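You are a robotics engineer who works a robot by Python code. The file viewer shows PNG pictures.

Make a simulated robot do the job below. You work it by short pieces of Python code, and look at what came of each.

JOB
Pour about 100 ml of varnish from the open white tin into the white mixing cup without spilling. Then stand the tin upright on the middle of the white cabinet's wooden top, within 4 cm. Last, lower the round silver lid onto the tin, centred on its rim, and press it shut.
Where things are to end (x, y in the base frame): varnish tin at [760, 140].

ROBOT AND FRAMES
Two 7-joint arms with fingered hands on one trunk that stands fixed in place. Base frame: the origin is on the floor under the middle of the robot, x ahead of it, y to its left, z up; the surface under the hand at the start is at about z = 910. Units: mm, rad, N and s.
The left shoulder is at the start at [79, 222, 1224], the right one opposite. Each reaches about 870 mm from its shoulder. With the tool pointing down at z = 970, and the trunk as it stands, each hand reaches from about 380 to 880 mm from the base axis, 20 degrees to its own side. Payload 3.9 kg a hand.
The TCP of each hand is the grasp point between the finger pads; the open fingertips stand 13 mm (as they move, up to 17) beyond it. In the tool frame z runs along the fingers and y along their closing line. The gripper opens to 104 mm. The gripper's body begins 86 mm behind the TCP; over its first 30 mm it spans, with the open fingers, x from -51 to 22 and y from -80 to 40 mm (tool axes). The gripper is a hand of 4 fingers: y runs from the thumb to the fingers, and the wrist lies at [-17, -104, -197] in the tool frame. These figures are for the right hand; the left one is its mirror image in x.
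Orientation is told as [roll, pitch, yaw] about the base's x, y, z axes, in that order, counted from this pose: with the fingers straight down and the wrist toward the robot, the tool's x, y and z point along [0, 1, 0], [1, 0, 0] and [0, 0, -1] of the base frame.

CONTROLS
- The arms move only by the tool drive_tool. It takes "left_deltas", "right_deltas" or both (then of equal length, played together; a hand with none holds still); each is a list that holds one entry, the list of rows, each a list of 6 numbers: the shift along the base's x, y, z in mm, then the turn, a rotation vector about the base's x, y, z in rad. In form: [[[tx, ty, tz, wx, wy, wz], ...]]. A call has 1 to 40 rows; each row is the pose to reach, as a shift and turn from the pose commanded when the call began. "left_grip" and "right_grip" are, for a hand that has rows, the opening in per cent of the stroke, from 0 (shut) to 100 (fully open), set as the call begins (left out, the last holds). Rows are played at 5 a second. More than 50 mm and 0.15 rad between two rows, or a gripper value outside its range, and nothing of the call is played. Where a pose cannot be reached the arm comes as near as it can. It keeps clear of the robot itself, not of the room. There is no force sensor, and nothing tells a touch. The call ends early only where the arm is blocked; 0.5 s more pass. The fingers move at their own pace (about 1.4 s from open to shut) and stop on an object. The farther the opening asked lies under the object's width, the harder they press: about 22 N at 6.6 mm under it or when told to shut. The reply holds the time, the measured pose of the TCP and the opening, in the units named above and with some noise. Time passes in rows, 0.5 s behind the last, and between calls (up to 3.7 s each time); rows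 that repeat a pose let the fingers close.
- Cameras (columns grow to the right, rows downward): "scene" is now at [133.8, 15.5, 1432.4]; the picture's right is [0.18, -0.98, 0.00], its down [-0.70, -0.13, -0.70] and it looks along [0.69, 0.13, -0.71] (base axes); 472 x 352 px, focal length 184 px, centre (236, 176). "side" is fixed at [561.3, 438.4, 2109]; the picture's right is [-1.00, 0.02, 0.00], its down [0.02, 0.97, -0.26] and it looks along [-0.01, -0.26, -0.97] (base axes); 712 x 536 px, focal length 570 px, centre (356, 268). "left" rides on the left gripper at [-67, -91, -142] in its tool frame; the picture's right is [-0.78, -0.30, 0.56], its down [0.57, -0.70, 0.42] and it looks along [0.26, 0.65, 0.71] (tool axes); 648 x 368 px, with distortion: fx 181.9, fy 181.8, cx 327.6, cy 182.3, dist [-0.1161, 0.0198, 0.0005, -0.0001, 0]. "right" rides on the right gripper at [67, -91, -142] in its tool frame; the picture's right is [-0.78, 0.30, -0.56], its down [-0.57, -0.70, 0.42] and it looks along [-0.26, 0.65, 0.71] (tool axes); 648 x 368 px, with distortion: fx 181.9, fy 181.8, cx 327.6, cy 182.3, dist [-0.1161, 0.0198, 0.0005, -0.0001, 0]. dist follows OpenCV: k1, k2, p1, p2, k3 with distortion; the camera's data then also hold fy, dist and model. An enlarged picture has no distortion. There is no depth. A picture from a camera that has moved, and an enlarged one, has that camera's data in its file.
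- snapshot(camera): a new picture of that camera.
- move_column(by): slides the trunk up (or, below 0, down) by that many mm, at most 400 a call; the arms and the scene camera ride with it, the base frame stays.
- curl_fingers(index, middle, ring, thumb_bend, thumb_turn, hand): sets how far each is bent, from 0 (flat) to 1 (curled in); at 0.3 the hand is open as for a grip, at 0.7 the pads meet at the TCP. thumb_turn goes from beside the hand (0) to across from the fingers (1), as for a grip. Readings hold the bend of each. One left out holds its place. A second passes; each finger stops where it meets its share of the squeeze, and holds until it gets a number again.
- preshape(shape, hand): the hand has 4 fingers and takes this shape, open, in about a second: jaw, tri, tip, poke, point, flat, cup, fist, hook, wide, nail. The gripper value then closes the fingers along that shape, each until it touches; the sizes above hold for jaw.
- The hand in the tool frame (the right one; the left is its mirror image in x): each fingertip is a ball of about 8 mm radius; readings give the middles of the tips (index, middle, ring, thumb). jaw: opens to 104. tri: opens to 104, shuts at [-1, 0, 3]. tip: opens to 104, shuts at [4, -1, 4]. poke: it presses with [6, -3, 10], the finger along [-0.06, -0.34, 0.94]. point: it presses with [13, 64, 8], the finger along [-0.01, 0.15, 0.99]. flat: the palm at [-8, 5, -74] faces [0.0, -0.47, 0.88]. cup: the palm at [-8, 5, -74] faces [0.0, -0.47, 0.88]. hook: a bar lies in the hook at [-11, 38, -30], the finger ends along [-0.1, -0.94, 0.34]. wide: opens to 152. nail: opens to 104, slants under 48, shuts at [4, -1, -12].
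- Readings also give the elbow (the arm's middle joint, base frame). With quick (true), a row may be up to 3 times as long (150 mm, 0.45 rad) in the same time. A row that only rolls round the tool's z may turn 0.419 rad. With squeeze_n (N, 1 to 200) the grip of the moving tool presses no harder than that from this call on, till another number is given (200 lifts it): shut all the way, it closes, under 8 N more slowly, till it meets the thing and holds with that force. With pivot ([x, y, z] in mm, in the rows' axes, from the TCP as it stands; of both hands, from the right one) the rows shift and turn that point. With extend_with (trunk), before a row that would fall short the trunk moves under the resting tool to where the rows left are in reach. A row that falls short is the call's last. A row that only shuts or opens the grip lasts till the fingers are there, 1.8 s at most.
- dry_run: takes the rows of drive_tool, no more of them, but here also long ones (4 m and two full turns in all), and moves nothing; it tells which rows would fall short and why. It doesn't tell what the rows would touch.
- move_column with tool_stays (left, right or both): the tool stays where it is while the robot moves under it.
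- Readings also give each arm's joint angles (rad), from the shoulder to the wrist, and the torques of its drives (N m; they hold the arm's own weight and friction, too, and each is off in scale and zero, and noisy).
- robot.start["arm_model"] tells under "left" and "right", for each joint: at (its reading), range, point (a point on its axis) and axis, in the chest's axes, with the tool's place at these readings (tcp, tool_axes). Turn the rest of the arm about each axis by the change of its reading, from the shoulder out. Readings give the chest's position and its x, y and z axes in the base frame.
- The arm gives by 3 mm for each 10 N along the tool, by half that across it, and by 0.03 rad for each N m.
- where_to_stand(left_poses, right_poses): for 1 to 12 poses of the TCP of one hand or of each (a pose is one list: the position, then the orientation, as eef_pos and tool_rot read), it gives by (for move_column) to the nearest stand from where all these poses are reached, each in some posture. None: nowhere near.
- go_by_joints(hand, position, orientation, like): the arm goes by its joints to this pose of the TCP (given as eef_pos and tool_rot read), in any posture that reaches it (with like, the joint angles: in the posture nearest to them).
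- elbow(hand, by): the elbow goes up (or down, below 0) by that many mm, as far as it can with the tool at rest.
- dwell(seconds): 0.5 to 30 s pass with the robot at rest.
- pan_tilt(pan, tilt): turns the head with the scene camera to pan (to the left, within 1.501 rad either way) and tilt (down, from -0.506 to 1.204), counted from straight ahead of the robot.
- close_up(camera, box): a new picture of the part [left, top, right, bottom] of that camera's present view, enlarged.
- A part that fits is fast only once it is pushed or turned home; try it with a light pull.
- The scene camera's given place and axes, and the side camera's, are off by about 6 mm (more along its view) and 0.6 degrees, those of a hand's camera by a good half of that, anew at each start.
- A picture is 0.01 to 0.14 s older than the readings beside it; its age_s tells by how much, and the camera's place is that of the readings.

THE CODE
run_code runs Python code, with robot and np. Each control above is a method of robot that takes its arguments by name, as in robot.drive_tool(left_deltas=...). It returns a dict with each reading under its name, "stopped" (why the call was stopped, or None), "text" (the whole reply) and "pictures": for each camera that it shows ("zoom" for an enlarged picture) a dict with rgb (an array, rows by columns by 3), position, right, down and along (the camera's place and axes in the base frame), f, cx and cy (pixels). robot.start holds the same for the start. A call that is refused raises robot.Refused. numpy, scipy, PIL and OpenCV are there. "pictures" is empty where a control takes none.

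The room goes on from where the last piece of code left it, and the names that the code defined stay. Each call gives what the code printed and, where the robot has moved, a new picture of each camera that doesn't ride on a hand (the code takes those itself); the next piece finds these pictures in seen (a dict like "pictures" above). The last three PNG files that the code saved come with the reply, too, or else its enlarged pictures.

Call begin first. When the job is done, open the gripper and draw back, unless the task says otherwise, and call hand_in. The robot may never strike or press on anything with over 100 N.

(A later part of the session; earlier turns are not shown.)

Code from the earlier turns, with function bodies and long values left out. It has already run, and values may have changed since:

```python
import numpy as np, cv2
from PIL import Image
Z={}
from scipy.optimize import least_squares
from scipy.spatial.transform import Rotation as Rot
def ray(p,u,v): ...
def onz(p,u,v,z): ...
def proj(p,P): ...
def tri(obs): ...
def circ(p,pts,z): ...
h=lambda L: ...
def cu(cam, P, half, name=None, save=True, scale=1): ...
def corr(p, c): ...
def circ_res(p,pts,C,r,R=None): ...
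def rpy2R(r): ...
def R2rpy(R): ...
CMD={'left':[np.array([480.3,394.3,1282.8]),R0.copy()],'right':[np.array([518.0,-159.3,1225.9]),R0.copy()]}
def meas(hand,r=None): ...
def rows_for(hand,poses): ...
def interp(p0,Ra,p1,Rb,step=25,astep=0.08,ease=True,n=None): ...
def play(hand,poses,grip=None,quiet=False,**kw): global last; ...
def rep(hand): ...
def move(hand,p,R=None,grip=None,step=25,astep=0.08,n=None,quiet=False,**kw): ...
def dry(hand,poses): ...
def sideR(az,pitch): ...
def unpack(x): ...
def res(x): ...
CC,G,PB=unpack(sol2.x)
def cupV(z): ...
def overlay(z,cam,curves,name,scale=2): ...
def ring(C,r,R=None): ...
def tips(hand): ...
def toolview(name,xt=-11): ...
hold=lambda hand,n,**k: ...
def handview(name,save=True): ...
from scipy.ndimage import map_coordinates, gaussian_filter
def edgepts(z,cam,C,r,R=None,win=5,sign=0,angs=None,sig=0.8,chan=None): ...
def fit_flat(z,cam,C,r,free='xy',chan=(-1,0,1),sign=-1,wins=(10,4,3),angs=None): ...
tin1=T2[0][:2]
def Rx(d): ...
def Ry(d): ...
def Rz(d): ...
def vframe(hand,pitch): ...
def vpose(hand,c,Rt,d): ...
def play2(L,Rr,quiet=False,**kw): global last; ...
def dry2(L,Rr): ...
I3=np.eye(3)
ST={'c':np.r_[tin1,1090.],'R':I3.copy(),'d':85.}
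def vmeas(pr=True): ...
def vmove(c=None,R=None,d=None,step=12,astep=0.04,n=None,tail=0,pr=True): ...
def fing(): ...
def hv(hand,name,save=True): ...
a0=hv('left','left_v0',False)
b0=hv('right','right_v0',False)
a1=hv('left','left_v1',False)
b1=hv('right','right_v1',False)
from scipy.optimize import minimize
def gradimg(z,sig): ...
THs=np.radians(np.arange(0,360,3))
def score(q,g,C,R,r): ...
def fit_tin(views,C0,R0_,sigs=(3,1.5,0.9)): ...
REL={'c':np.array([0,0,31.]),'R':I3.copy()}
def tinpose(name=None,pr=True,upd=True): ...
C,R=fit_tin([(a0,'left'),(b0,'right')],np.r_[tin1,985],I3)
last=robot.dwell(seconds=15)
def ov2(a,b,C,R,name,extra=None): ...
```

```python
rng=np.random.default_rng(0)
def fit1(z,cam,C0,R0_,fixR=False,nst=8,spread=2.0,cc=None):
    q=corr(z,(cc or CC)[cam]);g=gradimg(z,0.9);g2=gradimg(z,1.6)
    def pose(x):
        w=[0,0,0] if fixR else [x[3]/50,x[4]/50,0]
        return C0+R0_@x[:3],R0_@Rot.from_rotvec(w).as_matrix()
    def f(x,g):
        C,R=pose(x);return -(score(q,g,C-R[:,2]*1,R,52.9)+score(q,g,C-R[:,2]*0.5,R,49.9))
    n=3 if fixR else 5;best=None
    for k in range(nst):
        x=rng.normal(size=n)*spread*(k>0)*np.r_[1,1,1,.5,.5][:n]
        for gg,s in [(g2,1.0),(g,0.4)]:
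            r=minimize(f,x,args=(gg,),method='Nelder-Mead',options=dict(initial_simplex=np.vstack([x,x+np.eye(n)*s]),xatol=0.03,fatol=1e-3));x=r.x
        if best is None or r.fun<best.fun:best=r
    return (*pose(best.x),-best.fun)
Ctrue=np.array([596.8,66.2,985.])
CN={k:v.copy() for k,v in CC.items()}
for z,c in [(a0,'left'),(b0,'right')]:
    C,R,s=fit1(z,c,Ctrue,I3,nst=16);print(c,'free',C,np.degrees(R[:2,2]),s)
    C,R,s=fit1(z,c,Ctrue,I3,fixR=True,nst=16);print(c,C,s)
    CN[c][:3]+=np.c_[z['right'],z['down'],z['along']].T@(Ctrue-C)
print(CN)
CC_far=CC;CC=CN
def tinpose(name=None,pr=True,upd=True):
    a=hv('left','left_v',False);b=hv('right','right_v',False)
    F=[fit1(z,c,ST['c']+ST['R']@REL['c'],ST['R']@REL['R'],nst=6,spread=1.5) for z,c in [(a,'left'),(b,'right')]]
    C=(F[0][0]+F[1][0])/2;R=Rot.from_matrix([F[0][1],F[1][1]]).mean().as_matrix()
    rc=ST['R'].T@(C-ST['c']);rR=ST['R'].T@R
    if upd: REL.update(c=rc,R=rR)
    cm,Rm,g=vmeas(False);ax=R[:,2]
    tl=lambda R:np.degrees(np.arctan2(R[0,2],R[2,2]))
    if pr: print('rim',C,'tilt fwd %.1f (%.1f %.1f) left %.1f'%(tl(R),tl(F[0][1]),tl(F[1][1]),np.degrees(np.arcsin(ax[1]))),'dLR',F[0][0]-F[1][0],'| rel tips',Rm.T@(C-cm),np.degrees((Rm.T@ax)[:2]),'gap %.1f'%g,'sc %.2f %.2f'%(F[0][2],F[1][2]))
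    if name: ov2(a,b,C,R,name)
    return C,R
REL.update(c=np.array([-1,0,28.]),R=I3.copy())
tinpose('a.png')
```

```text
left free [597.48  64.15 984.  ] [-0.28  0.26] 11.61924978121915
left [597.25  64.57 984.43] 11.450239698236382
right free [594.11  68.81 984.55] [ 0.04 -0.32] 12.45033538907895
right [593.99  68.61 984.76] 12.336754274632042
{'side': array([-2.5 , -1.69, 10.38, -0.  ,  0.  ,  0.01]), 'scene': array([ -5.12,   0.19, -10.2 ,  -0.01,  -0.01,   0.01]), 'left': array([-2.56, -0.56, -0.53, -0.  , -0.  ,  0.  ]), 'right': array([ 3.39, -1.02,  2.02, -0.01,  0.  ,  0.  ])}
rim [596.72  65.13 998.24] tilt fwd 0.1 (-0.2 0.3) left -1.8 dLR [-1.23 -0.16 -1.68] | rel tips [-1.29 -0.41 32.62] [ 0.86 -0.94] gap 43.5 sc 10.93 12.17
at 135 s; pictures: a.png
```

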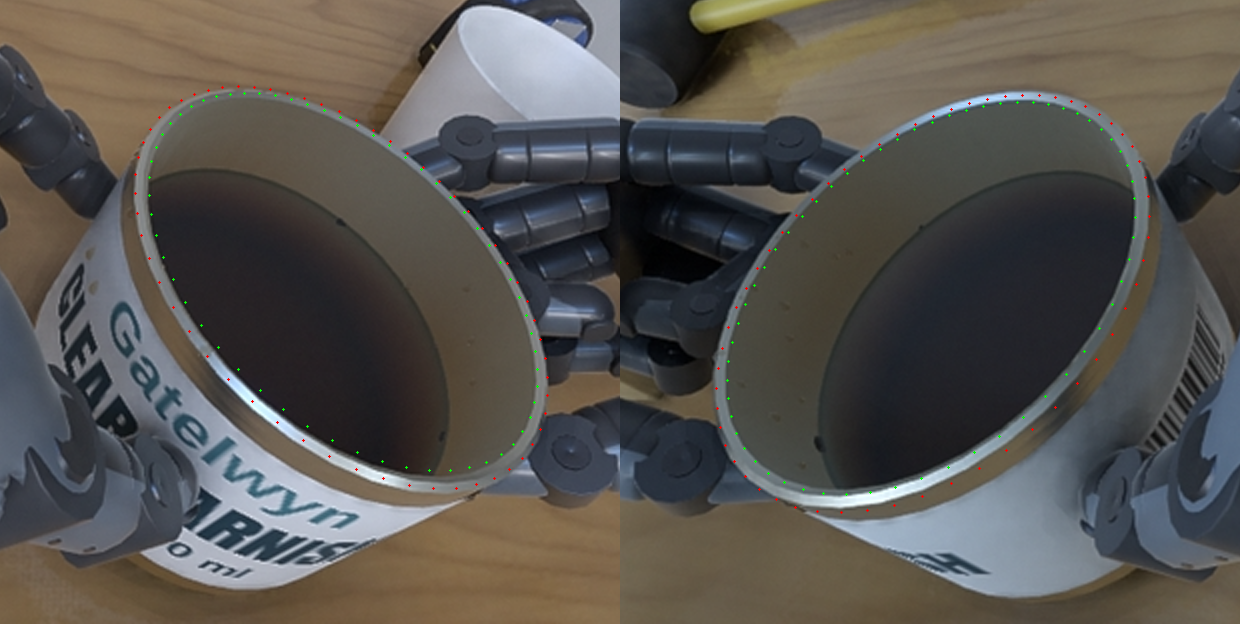

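```python
vmove(np.r_[tin1,992],step=6,tail=1);fing()
vmove(R=Ry(22),astep=0.03,tail=3);fing();tinpose()
last=robot.dwell(seconds=10);fing();tinpose('a.png')
z=cu('side',ST['c']+[0,0,10],62,'side_c2')
vmove(R=I3,astep=0.03,tail=3);fing();tinpose()
```

```text
t 137.3 c [599.56  65.82 988.76] dc [ 2.06 -0.24 -3.24] half gap 43.7 (cmd 40.0) rot [ 1.13 -0.67  0.02] chest z 1227.8
     [-9.5, 36.5, 4.1] [1.2, -37.9, 2.5] [9.8, 36.5, 4.7] [-4.2, -37.8, 1.7] [ 2.55  2.97 -1.59] [ 2.4  -2.49 -2.78] [0.35 0.27 0.06] [-0.23  0.05  0.07]
t 142.4 c [598.91  66.96 989.46] dc [ 1.41  0.91 -2.54] half gap 43.6 (cmd 40.0) rot [ 1.82 21.31  1.34] chest z 1225.1
     [-9.1, 36.2, 3.6] [-0.2, -37.6, 2.6] [9.8, 36.5, 4.7] [-4.2, -38.0, 3.4] [ 1.19  4.17 -0.93] [ 3.17 -1.99 -2.55] [ 0.25 -0.04 -0.06] [-0.36  0.28 -0.24]
rim [ 609.15   64.09 1018.13] tilt fwd 21.9 (21.7 22.1) left -2.1 dLR [-1.37 -1.96 -0.26] | rel tips [-0.95 -2.03 30.5 ] [ 0.56 -0.61] gap 43.6 sc 10.10 10.88
     [-9.1, 36.2, 3.6] [0.2, -37.6, 3.2] [9.8, 36.5, 4.7] [-3.7, -38.6, 2.2] [ 1.19  4.07 -1.03] [ 2.97 -1.69 -2.95] [0.28 0.14 0.03] [-0.36  0.28 -0.24]
rim [ 608.96   64.36 1018.06] tilt fwd 21.8 (21.6 22.0) left -1.7 dLR [-1.42 -1.95 -0.18] | rel tips [-1.1  -1.84 30.49] [ 0.17 -0.58] gap 43.5 sc 9.90 11.28
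t 165.3 c [598.92  65.91 989.62] dc [ 1.42 -0.15 -2.38] half gap 44.4 (cmd 40.0) rot [ 1.48 -1.03  1.92] chest z 1230.1
     [-10.4, 35.8, 3.6] [1.3, -38.0, 3.1] [9.8, 36.5, 4.7] [-3.7, -38.6, 2.2] [ 0.75  4.07 -0.79] [ 3.6  -3.49 -2.28] [0.4  0.33 0.29] [-0.32  0.28  0.14]
rim [ 598.16   64.3  1019.12] tilt fwd -0.2 (-0.4 0.0) left -2.7 dLR [-3.27  0.8   0.7 ] | rel tips [-0.27 -0.83 29.55] [ 0.79 -1.19] gap 44.4 sc 10.29 11.75
at 165 s; pictures: scene, side, a.png, side_c2.png
```

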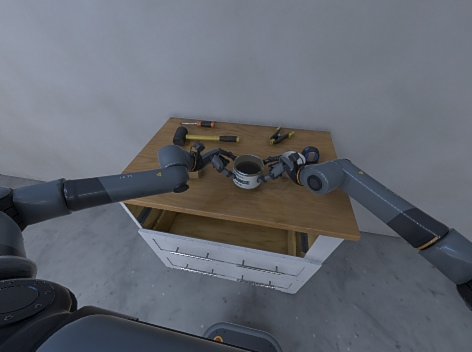

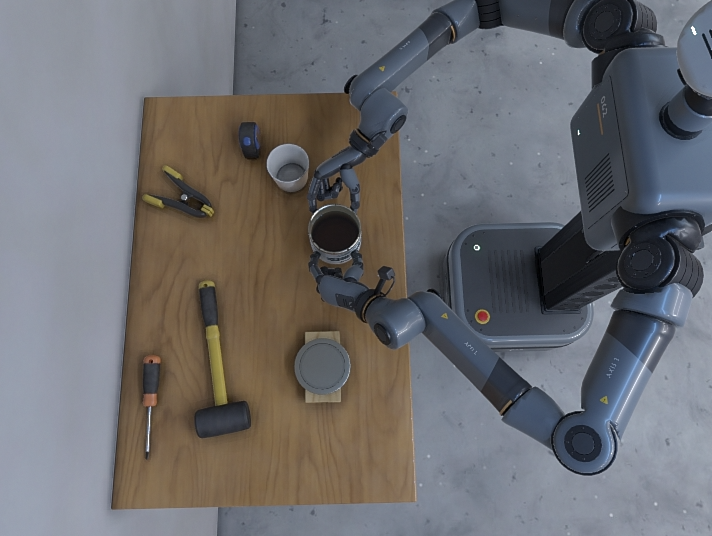

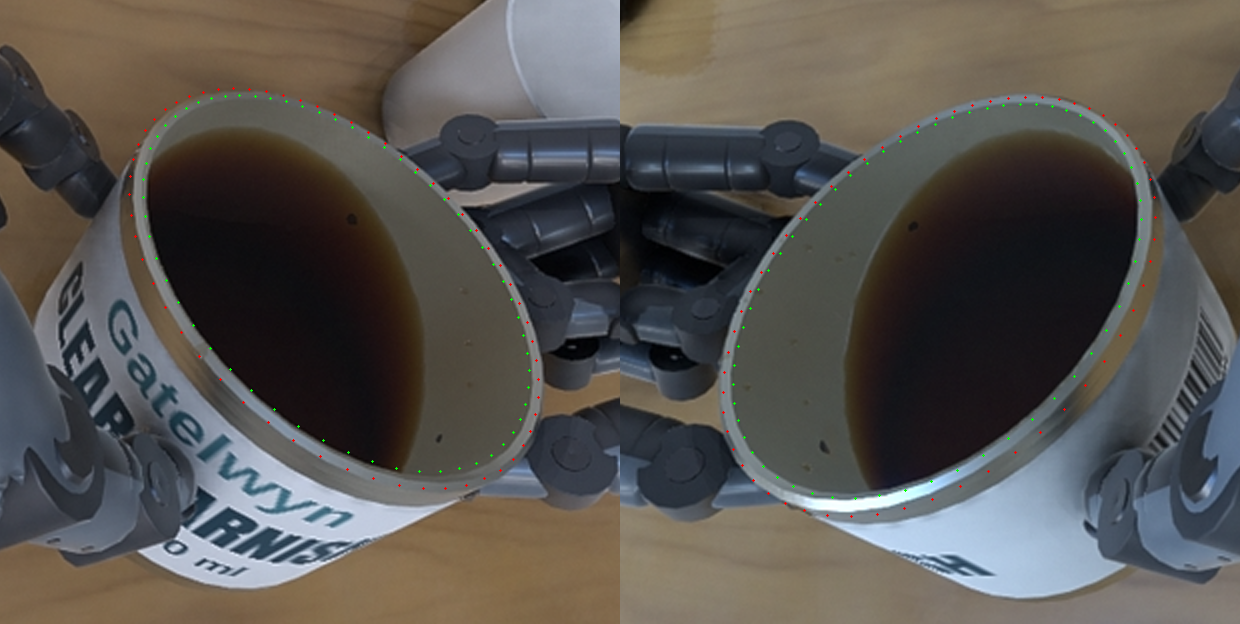

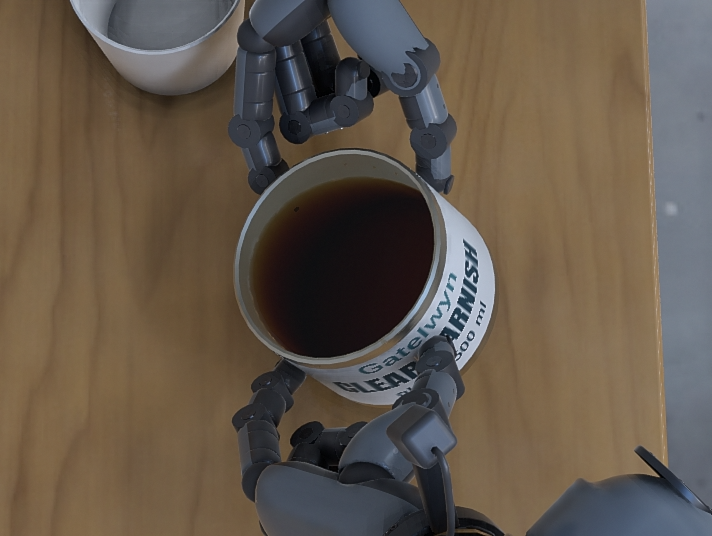

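```python
def tinV(th,r=50.4,H=73.):
    x=np.linspace(-r,r,2001);hh=np.clip(H-(50-x)*np.tan(np.radians(th)),0,H)
    return np.trapezoid(hh*2*np.sqrt(r*r-x*x),x)/1000
V0=np.pi*50.4**2*(73-33.1)/1000
print(V0,[(t,round(V0-tinV(t))) for t in range(32,48)])
def lip_c(lip,th):
    R=Ry(th);return np.array(lip,float)-R@(REL['c']+REL['R']@np.array([52,0,0.])),R
print(REL)
vmove([597.5,66,1046],step=10)
vmove([580,-96,1046],step=10,tail=3);fing()
tinpose()
cupC=np.array([694.9,-97.1,984.8])
za=cu('left',cupC-[0,0,25],50,'left_cup4',save=False);zb=cu('right',cupC-[0,0,25],50,'right_cup4',save=False);zs=cu('side',cupC-[0,0,25],48,'side_cup4',save=False)
for z,c in [(za,'left'),(zb,'right'),(zs,'side')]:
    print(c,fit_flat(z,c,cupC,44.9,'xy',wins=(12,5,3)))
    overlay(z,c,[(ring(cupC,44.9),(255,0,0))],c+'.png',1 if c=='side' else 2)
```

```text
318.4079049982117 [(32, -15), (33, -5), (34, 5), (35, 15), (36, 26), (37, 36), (38, 47), (39, 58), (40, 68), (41, 78), (42, 88), (43, 97), (44, 106), (45, 115), (46, 124), (47, 132)]
{'c': array([ 0.66, -1.76, 27.12]), 'R': array([[ 1.  , -0.  , -0.  ],
       [-0.  ,  1.  , -0.05],
       [ 0.  ,  0.05,  1.  ]])}
t 167.6 c [ 598.79   65.5  1043.16] dc [ 1.29 -0.5  -2.84] half gap 43.8 (cmd 40.0) rot [ 1.4  -0.4   0.43] chest z 1230.1
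t 173.6 c [ 581.59  -97.5  1043.63] dc [ 1.59 -1.5  -2.37] half gap 43.8 (cmd 40.0) rot [ 1.13 -1.32  0.64] chest z 1229.1
     [-10.5, 35.8, 3.9] [1.2, -37.3, 3.2] [9.8, 36.5, 4.7] [-4.3, -37.2, 2.2] [ 1.55  2.32 -0.99] [ 2.1  -4.03 -1.68] [0.4  0.33 0.29] [-0.27  0.17 -0.04]
rim [ 580.11  -97.6  1072.67] tilt fwd -0.6 (-0.9 -0.3) left -1.7 dLR [-0.06 -0.43 -0.51] | rel tips [-0.81  0.49 29.07] [ 0.75 -0.62] gap 43.8 sc 10.19 11.33
left (array([697.54, -97.56, 984.8 ]), np.float64(44.9), 0.8056618394601983, 53)
right (array([696.62, -96.56, 984.8 ]), np.float64(44.9), 0.5001979914636125, 62)
side (array([694.98, -97.12, 984.8 ]), np.float64(44.9), 0.2415443606759573, 72)
at 174 s; pictures: scene, side, left.png, right.png, side.png
```

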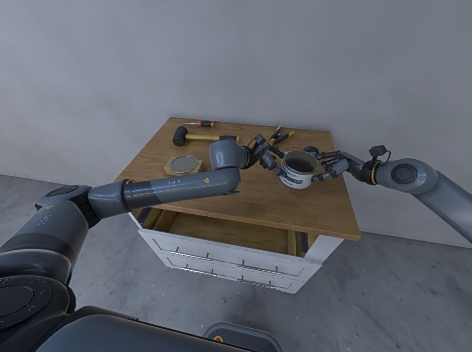

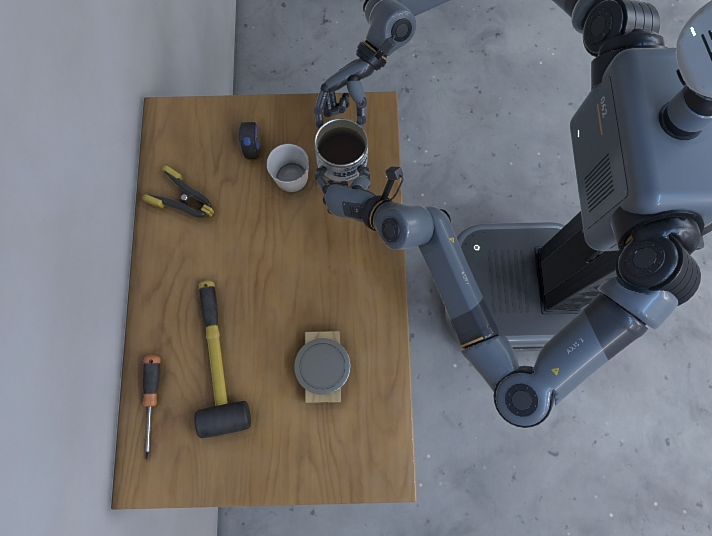

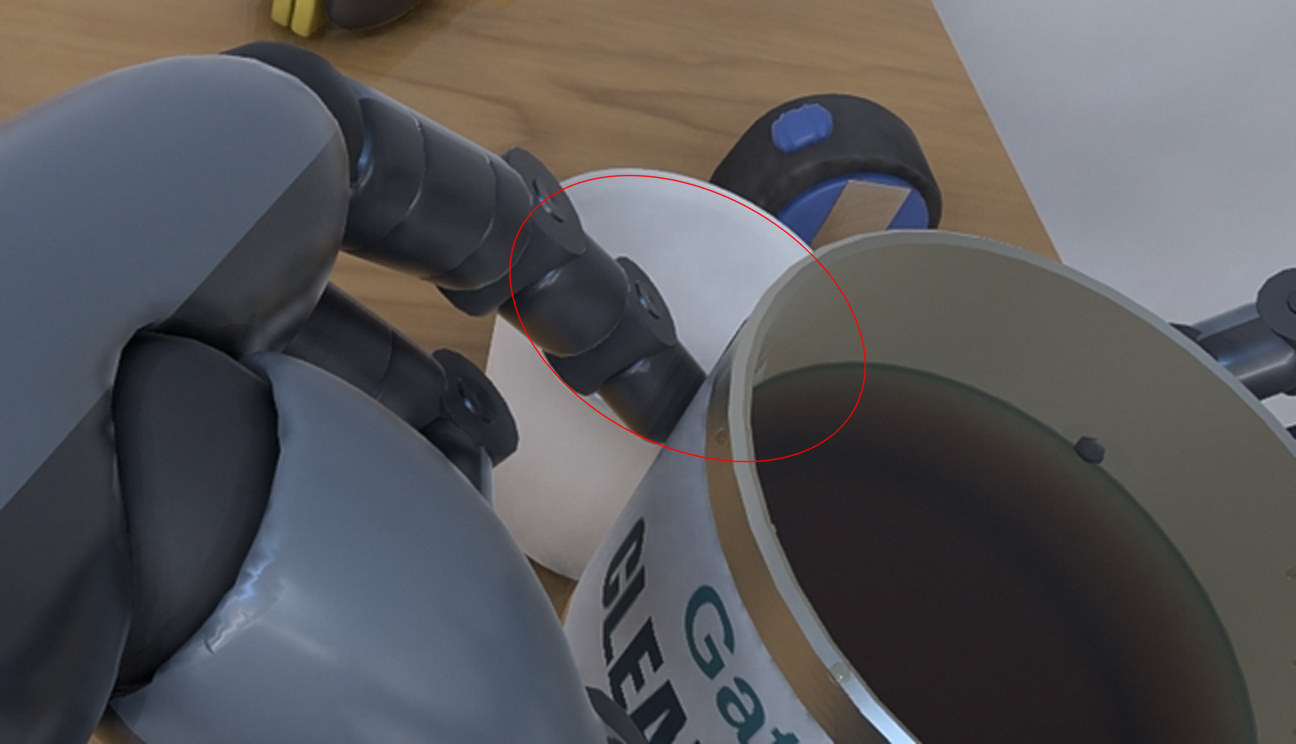

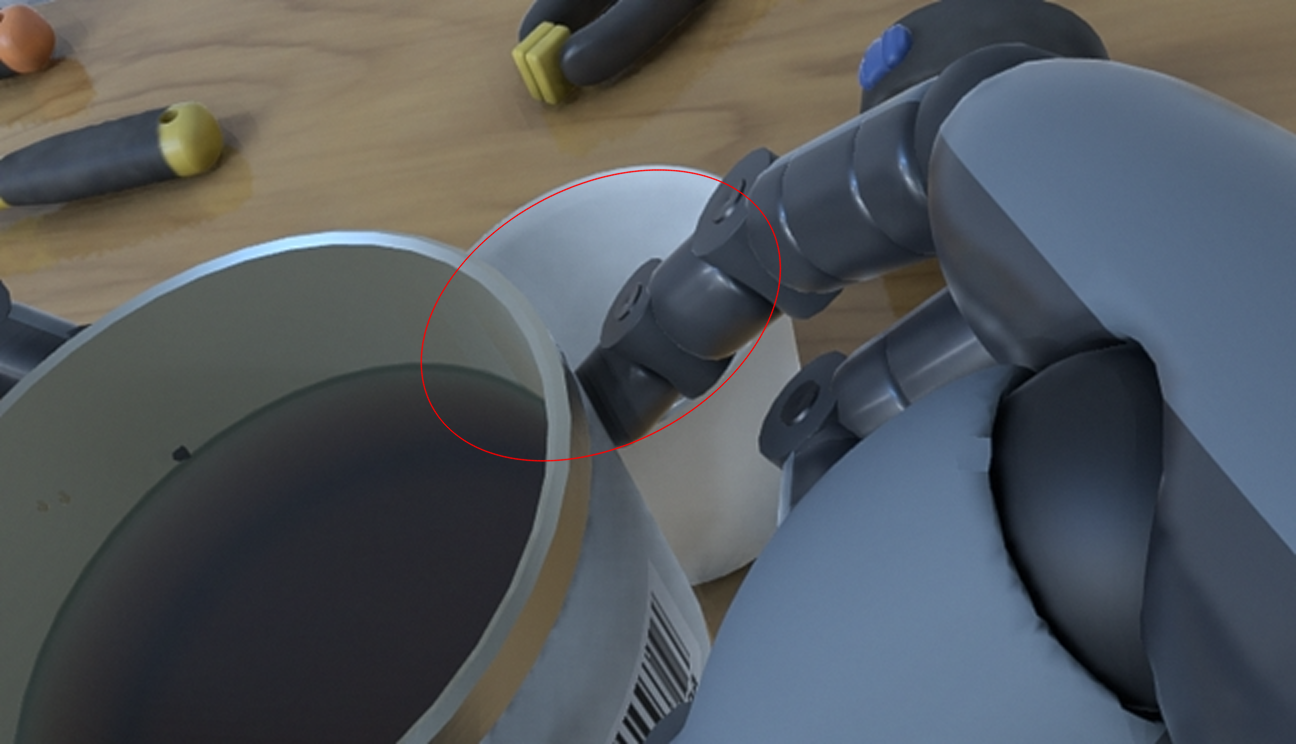

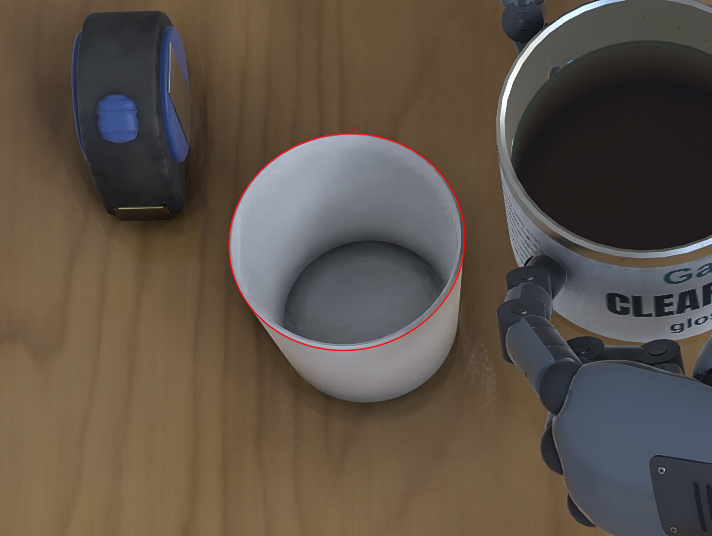

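```python
def lipfor(th): return np.array([698+max(0,th-33)*0.35,-97.2,994+75*np.cos(np.radians(th))])
def tilt_to(th,rate=1.5,tail=0):
    th0=ST.get('th',0);n=max(2,int(np.ceil(1.5*abs(th-th0)/rate)));s=np.arange(1,n+1)/n;s=s*s*(3-2*s)
    c0=lip_c(lipfor(th0),th0)[0];e=ST['c']-c0
    W=[]
    for k in s:
        t=th0+(th-th0)*k;c,R=lip_c(lipfor(t),t);W.append((c+e*(1-k),R,ST['d']))
    W+=[W[-1]]*tail
    ok=play2([vpose('left',*w) for w in W],[vpose('right',*w) for w in W],quiet=True)
    ST.update(c=W[-1][0],R=W[-1][1],th=th);vmeas();return ok
def pourview(tag,save=True):
    P=np.array([700,-97,1000.])
    a=cu('left',P,58,'left_'+tag,save=False);b=cu('right',P,58,'right_'+tag,save=False);s=cu('side',P,42,'side_'+tag,save=False)
    H=372
    sd=cv2.resize(s['rgb'],(int(712*H/536),H),interpolation=cv2.INTER_AREA)
    sc=cu('scene',P+[-40,0,0],30,save=False)['rgb'];sc=cv2.resize(sc,(int(472*H/352),H))
    top=np.hstack([a['rgb'][:H],b['rgb'][:H]]);bot=np.zeros_like(top);bot[:,:sd.shape[1]]=sd[:bot.shape[0]];bot[:,648:648+sc.shape[1]]=sc[:bot.shape[0]]
    im=np.vstack([top,bot])
    if save:Image.fromarray(im).save(tag+'.png')
    return im
c,R=lip_c(lipfor(0)+[0,0,3],0);print(c)
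vmove(c,step=8)
ST['th']=0
tilt_to(29,rate=1.6,tail=2);fing()
C,R=tinpose('a.png');print('lip',C+R@[52,0,0],'bottom edge',C+R@[52,0,-75])
pourview('p0')
```

```text
[ 645.89  -95.58 1044.82]
t 176.6 c [ 648.24  -96.   1041.28] dc [ 2.35 -0.42 -3.55] half gap 45.1 (cmd 40.0) rot [ 2.3  -1.37  0.93] chest z 1227.1
t 183.1 c [ 640.4   -95.87 1057.81] dc [ 1.15 -0.29 -3.28] half gap 44.7 (cmd 40.0) rot [ 0.45 27.87 -0.25] chest z 1228.0
     [-9.4, 36.7, 3.8] [1.4, -36.6, 1.8] [9.8, 36.5, 4.7] [-4.3, -37.2, 2.2] [ 1.57  3.4  -2.29] [ 1.62 -3.75 -2.25] [ 0.32 -0.22  0.15] [ 0.02 -0.02 -0.18]
rim [ 653.5   -96.42 1084.94] tilt fwd 29.1 (28.3 29.8) left -1.6 dLR [-0.74  0.38 -4.13] | rel tips [-1.1  -0.29 30.11] [ 1.2  -1.13] gap 44.7 sc 9.96 9.36
lip [ 698.95  -96.42 1059.67] bottom edge [662.53 -94.3  994.15]
at 184 s; pictures: scene, side, a.png, p0.png
```

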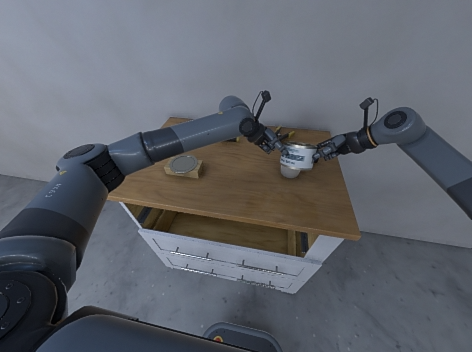

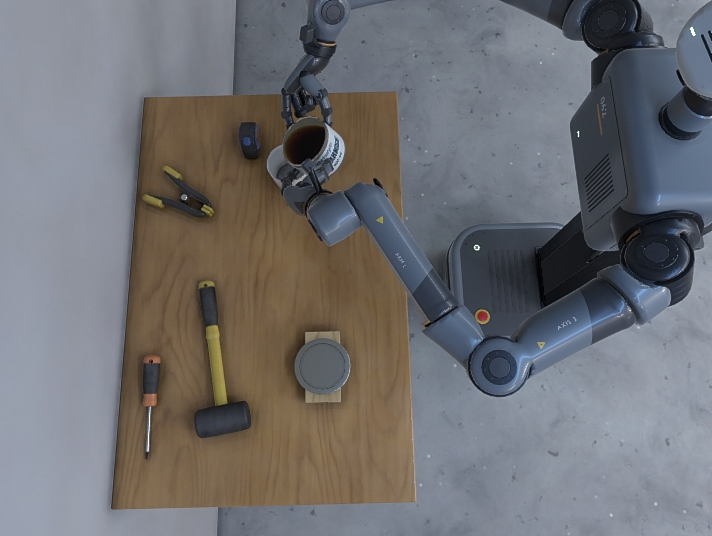

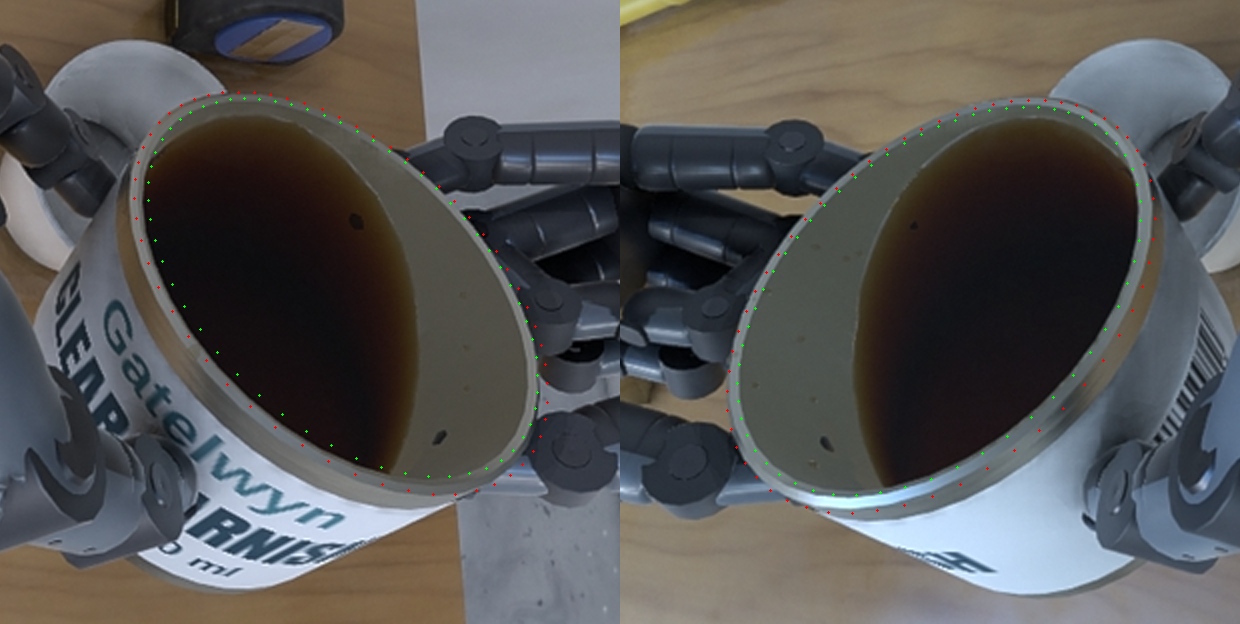

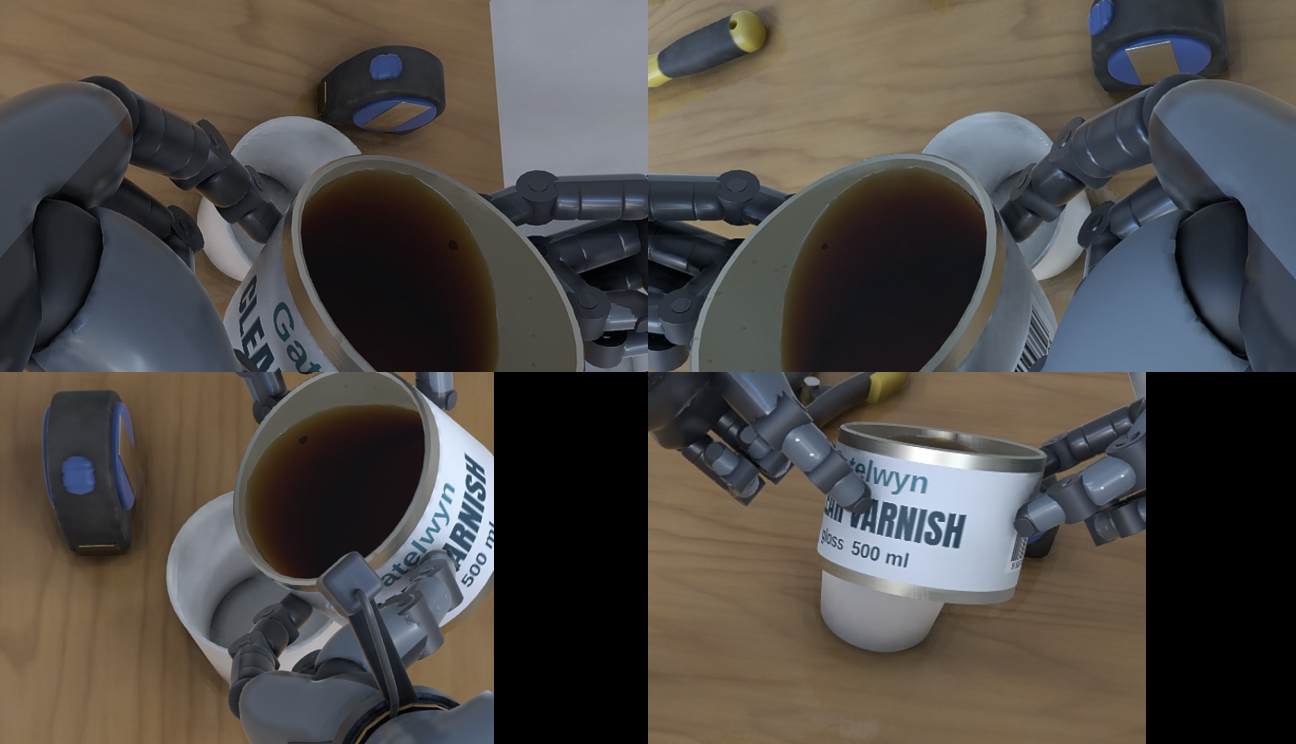

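```python
tilt_to(36,rate=1.2,tail=3)
pourview('p1')
last=robot.dwell(seconds=1.0)
pourview('p2')
tilt_to(28,rate=2.5,tail=5)
pourview('p3');fing()
```

```text
t 186.6 c [ 640.75  -95.98 1060.42] dc [ 0.78  0.37 -2.94] half gap 44.4 (cmd 40.0) rot [ 1.08 35.19  1.9 ] chest z 1228.0
t 191.7 c [ 639.73  -96.9  1057.89] dc [ 1.44 -0.54 -2.7 ] half gap 43.9 (cmd 40.0) rot [-0.24 27.71  1.65] chest z 1228.0
     [-9.4, 36.7, 3.8] [0.7, -37.0, 3.5] [9.8, 37.9, 4.5] [-2.6, -37.0, 1.8] [ 0.5   3.28 -1.76] [ 2.26 -3.38 -1.74] [0.27 0.37 0.22] [-0.07  0.13 -0.24]
at 192 s; pictures: scene, side, p1.png, p2.png, p3.png
```

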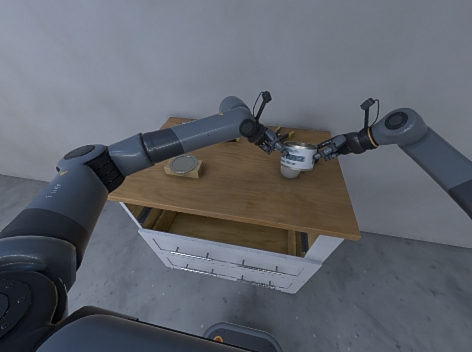

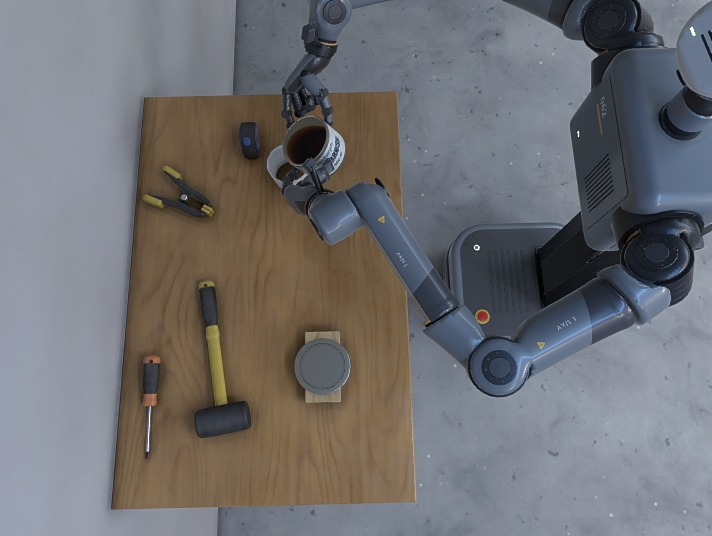

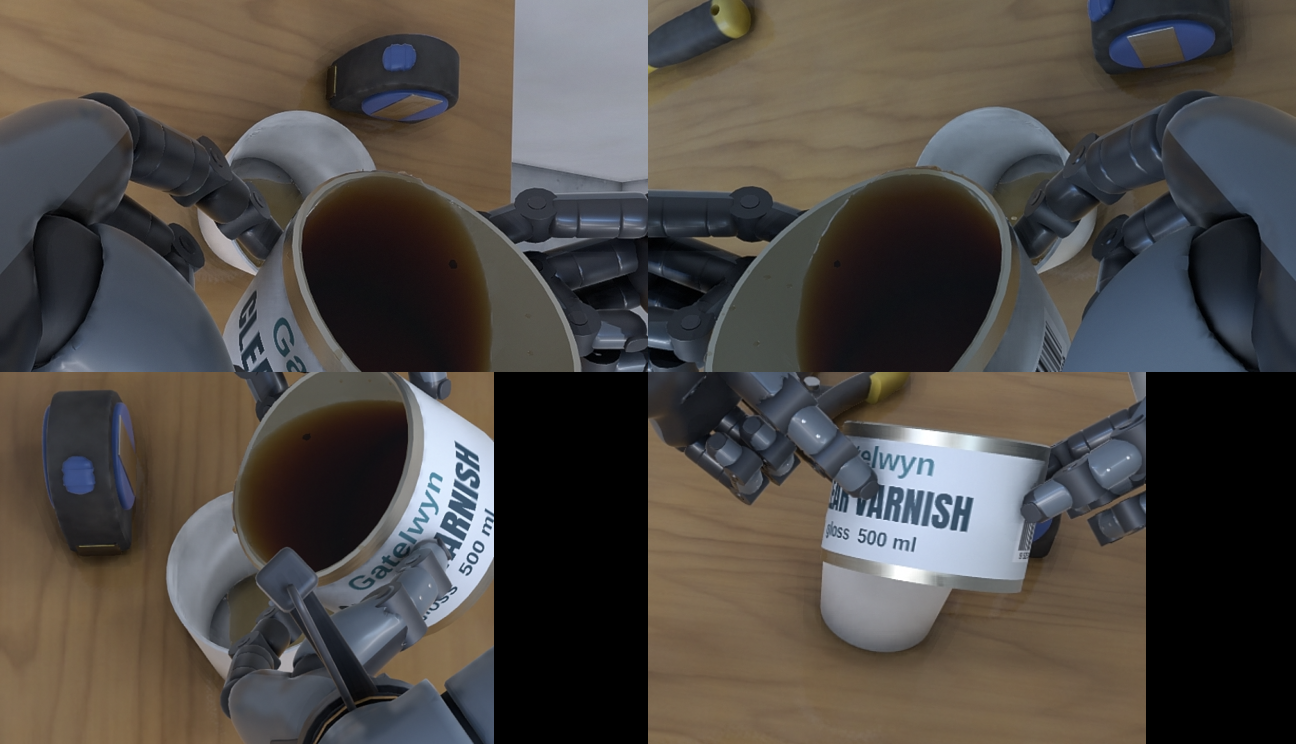

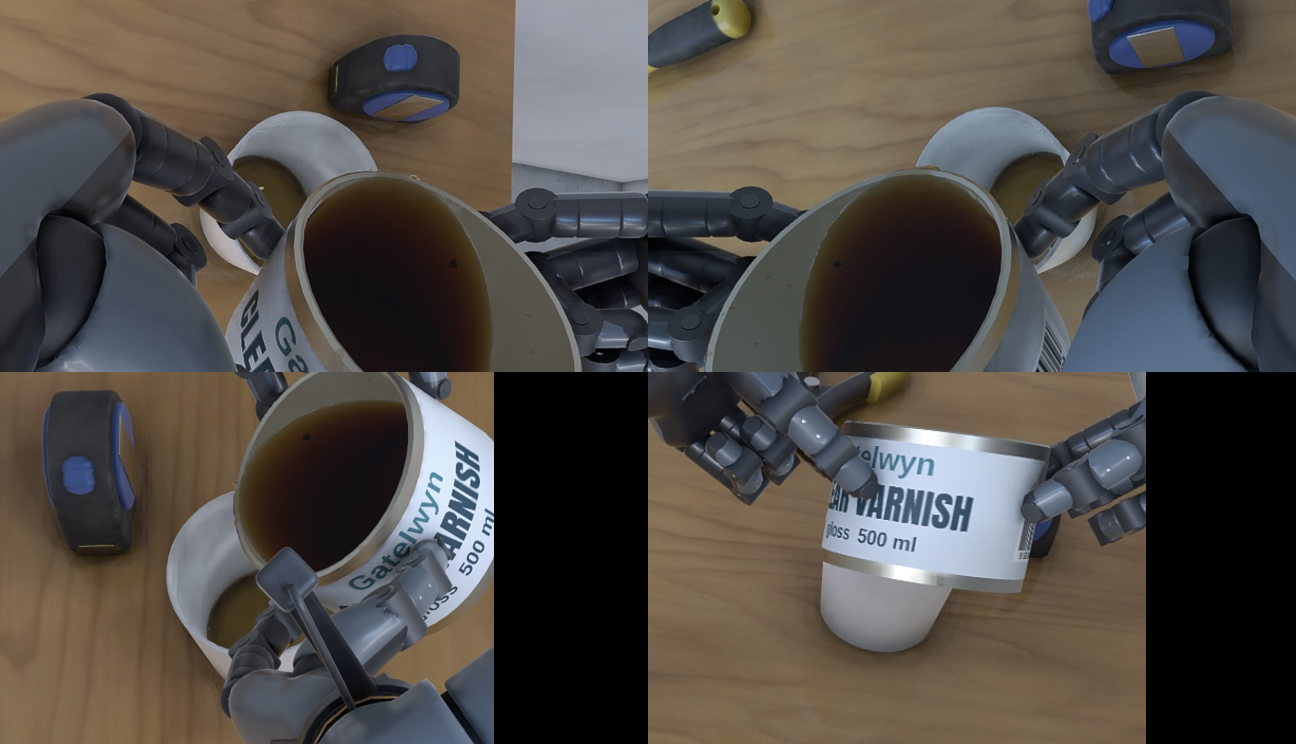

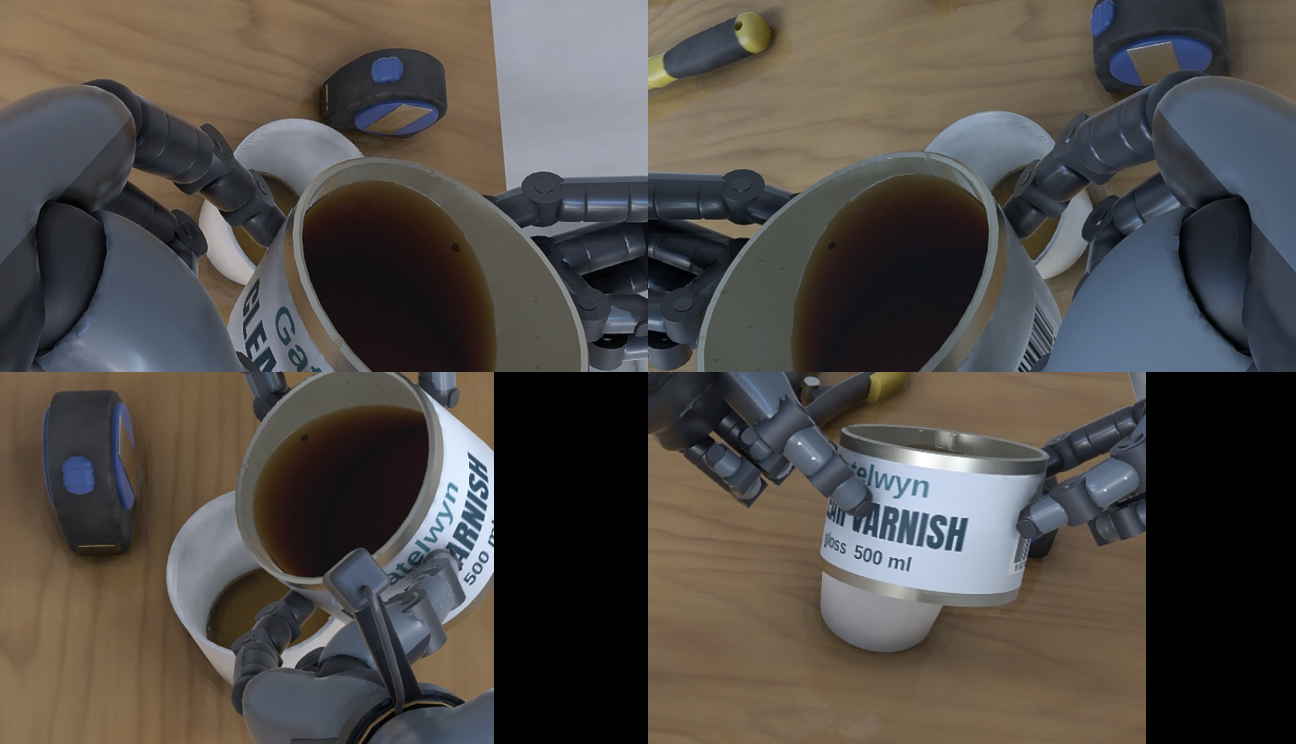

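```python
def rin(z): return G['cfr']+(G['cri']-G['cfr'])*(z-G['cfz'])/(G['cz']-G['cfz'])
def topdown(z,cam,zz,C=(695,-97),half=55,s=6):
    q=corr(z,CC[cam]);a=np.arange(half,-half,-1/s);Y,X=np.meshgrid(a,a)
    uv=(proj(q,np.c_[C[0]+X.ravel(),C[1]+Y.ravel(),np.full(X.size,zz)])-0.5).astype(np.float32)
    im=cv2.remap(z['rgb'],uv[:,0].reshape(X.shape),uv[:,1].reshape(X.shape),cv2.INTER_CUBIC)
    im=np.clip(255*(im/255.)**0.75,0,255).astype(np.uint8).copy()
    for i in range(-50,51,10):
        for j in range(-50,51,10):cv2.circle(im,((half-j)*s,(half-i)*s),3 if i==0 and j==0 else 1,(255,0,0),-1)
    return im
Image.fromarray(np.hstack([topdown(Z['side_p1'],'side',914.5),topdown(Z['left_p1'],'left',914.5)])).save('a.png')
def level(z,cam,angs,z0,C=(694.95,-97.1)):
    q=corr(z,CC[cam]);zz=z0
    for w in (10,4,3):
        pts,st=edgepts(z,cam,np.r_[C,zz],rin(zz),win=w,sign=1,chan=(0,0,1),angs=angs)
        s=least_squares(lambda x:circ_res(q,pts,np.r_[C,x[0]],rin(x[0])),[zz],loss='cauchy',f_scale=0.5);zz=s.x[0]
    print(cam,'level %.1f  V %.1f  res %.2f n %d'%(zz,cupV(zz),np.median(np.abs(s.fun)),len(pts)));return zz
zz=level(Z['side_p3'],'side',np.arange(-90,-20,3),919)
overlay(Z['side_p3'],'side',[(ring([694.95,-97.1,zz],rin(zz))[::60][:7],(255,0,0)),(ring([694.95,-97.1,zz],rin(zz))[270:345:12],(0,255,0))],'b.png',1)
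cu('scene',[660,-97,930],24,'scene_p3z',scale=2)
```

```text
side level 919.1  V 20.4  res 0.24 n 24
at 195 s; pictures: a.png, b.png, scene_p3z.png
```

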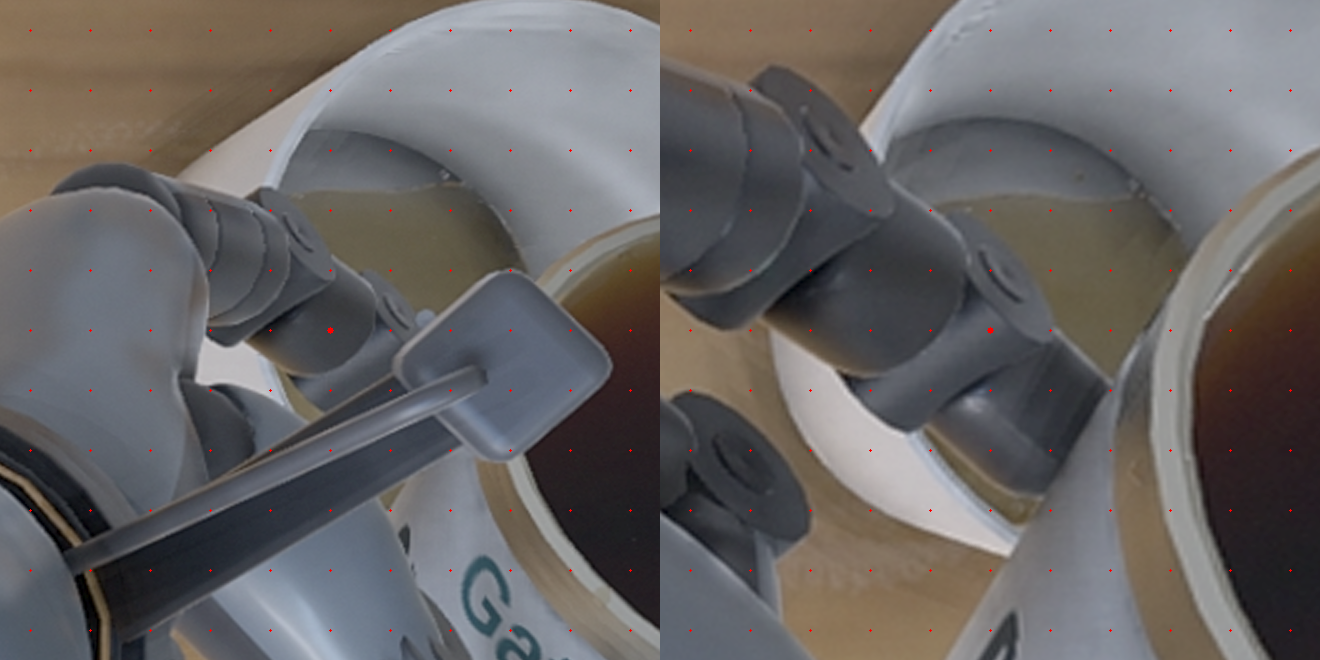

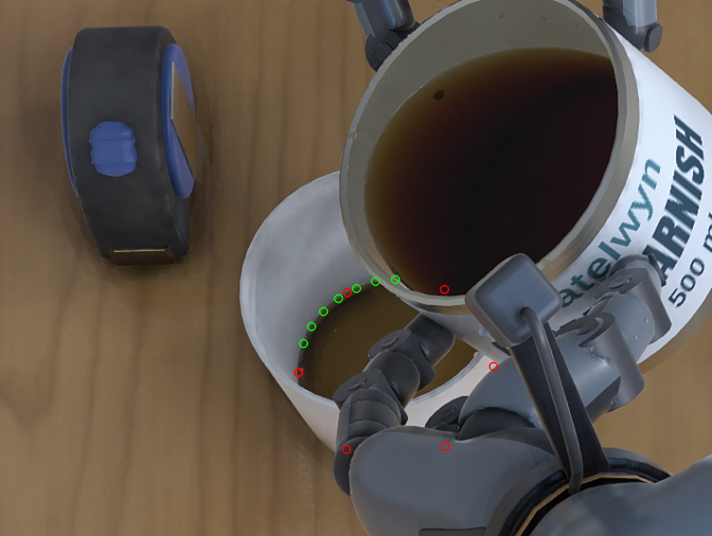

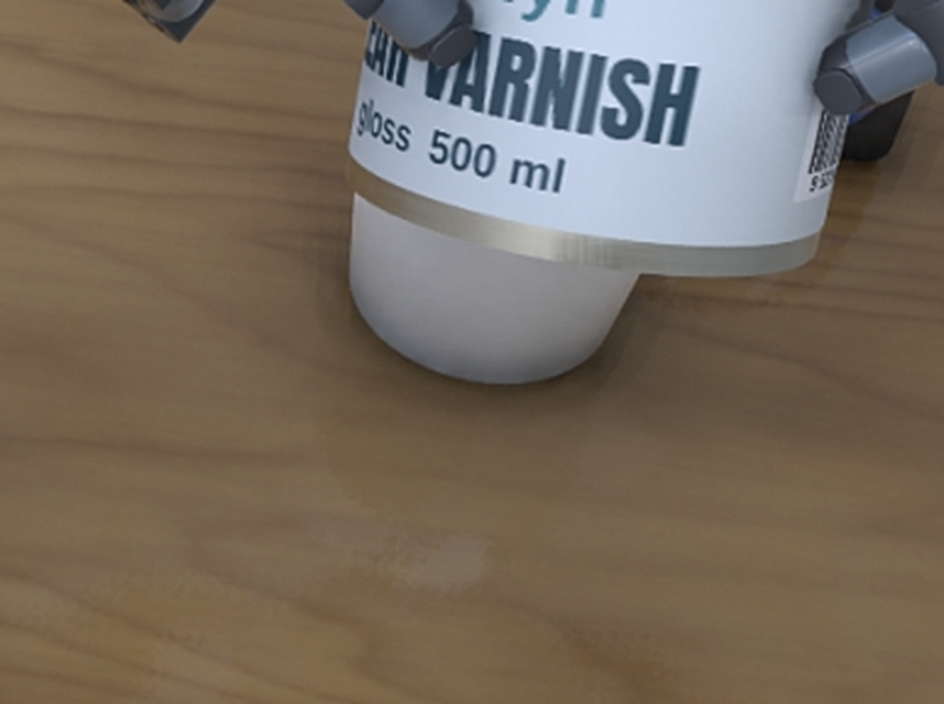

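```python
def lipfor(th): return np.array([float(np.clip(662+75*np.sin(np.radians(th)),698,711)),-97.2,994+75*np.cos(np.radians(th))])
tilt_to(35,rate=1.5)
tilt_to(41,rate=0.3,tail=4)
pourview('p4')
C,R=tinpose(upd=False);print('lip',C+R@[52,0,0],'bottom edge',C+R@[52,0,-75])
last=robot.dwell(seconds=1.5)
tilt_to(35,rate=2.5,tail=8)
pourview('p5');fing()
zz=level(Z['side_p5'],'side',np.arange(-75,-5,3),932)
for c,an in [('left',np.arange(-50,20,3)),('right',np.arange(-20,50,3))]: level(Z[c+'_p5'],c,an,zz)
overlay(Z['side_p5'],'side',[(ring([694.95,-97.1,zz],rin(zz))[285:360:12],(0,255,0))],'b.png',1)
```

```text
t 196.6 c [ 646.96  -96.59 1060.39] dc [ 1.17 -0.23 -2.69] half gap 44.2 (cmd 40.0) rot [ 0.17 34.5   2.07] chest z 1228.0
t 203.9 c [ 654.02  -96.17 1061.11] dc [ 1.13  0.19 -3.28] half gap 43.5 (cmd 40.0) rot [ 1.43 39.87  0.13] chest z 1228.0
rim [ 671.9   -98.36 1085.55] tilt fwd 40.3 (40.1 40.5) left -2.2 dLR [-0.7  -0.34  0.11] | rel tips [-1.96 -1.5  30.26] [ 0.4 -0.9] gap 43.5 sc 10.34 10.37
lip [ 711.57  -98.38 1051.92] bottom edge [663.1  -95.54 994.76]
t 212.5 c [ 647.64  -98.12 1060.69] dc [ 1.84 -1.77 -2.39] half gap 43.2 (cmd 40.0) rot [ 0.13 34.56  1.24] chest z 1225.6
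     [-9.4, 36.7, 3.8] [0.7, -37.0, 3.5] [9.8, 37.9, 4.5] [-2.7, -38.2, 1.6] [ 1.41  1.28 -1.25] [ 2.83 -3.78 -2.05] [0.45 0.14 0.27] [-0.02 -0.07 -0.19]
side level 932.8  V 74.1  res 0.21 n 24
left level 935.0  V 83.2  res 1.22 n 18
right level 935.2  V 84.0  res 0.01 n 24
at 213 s; pictures: scene, side, p4.png, p5.png, b.png
```

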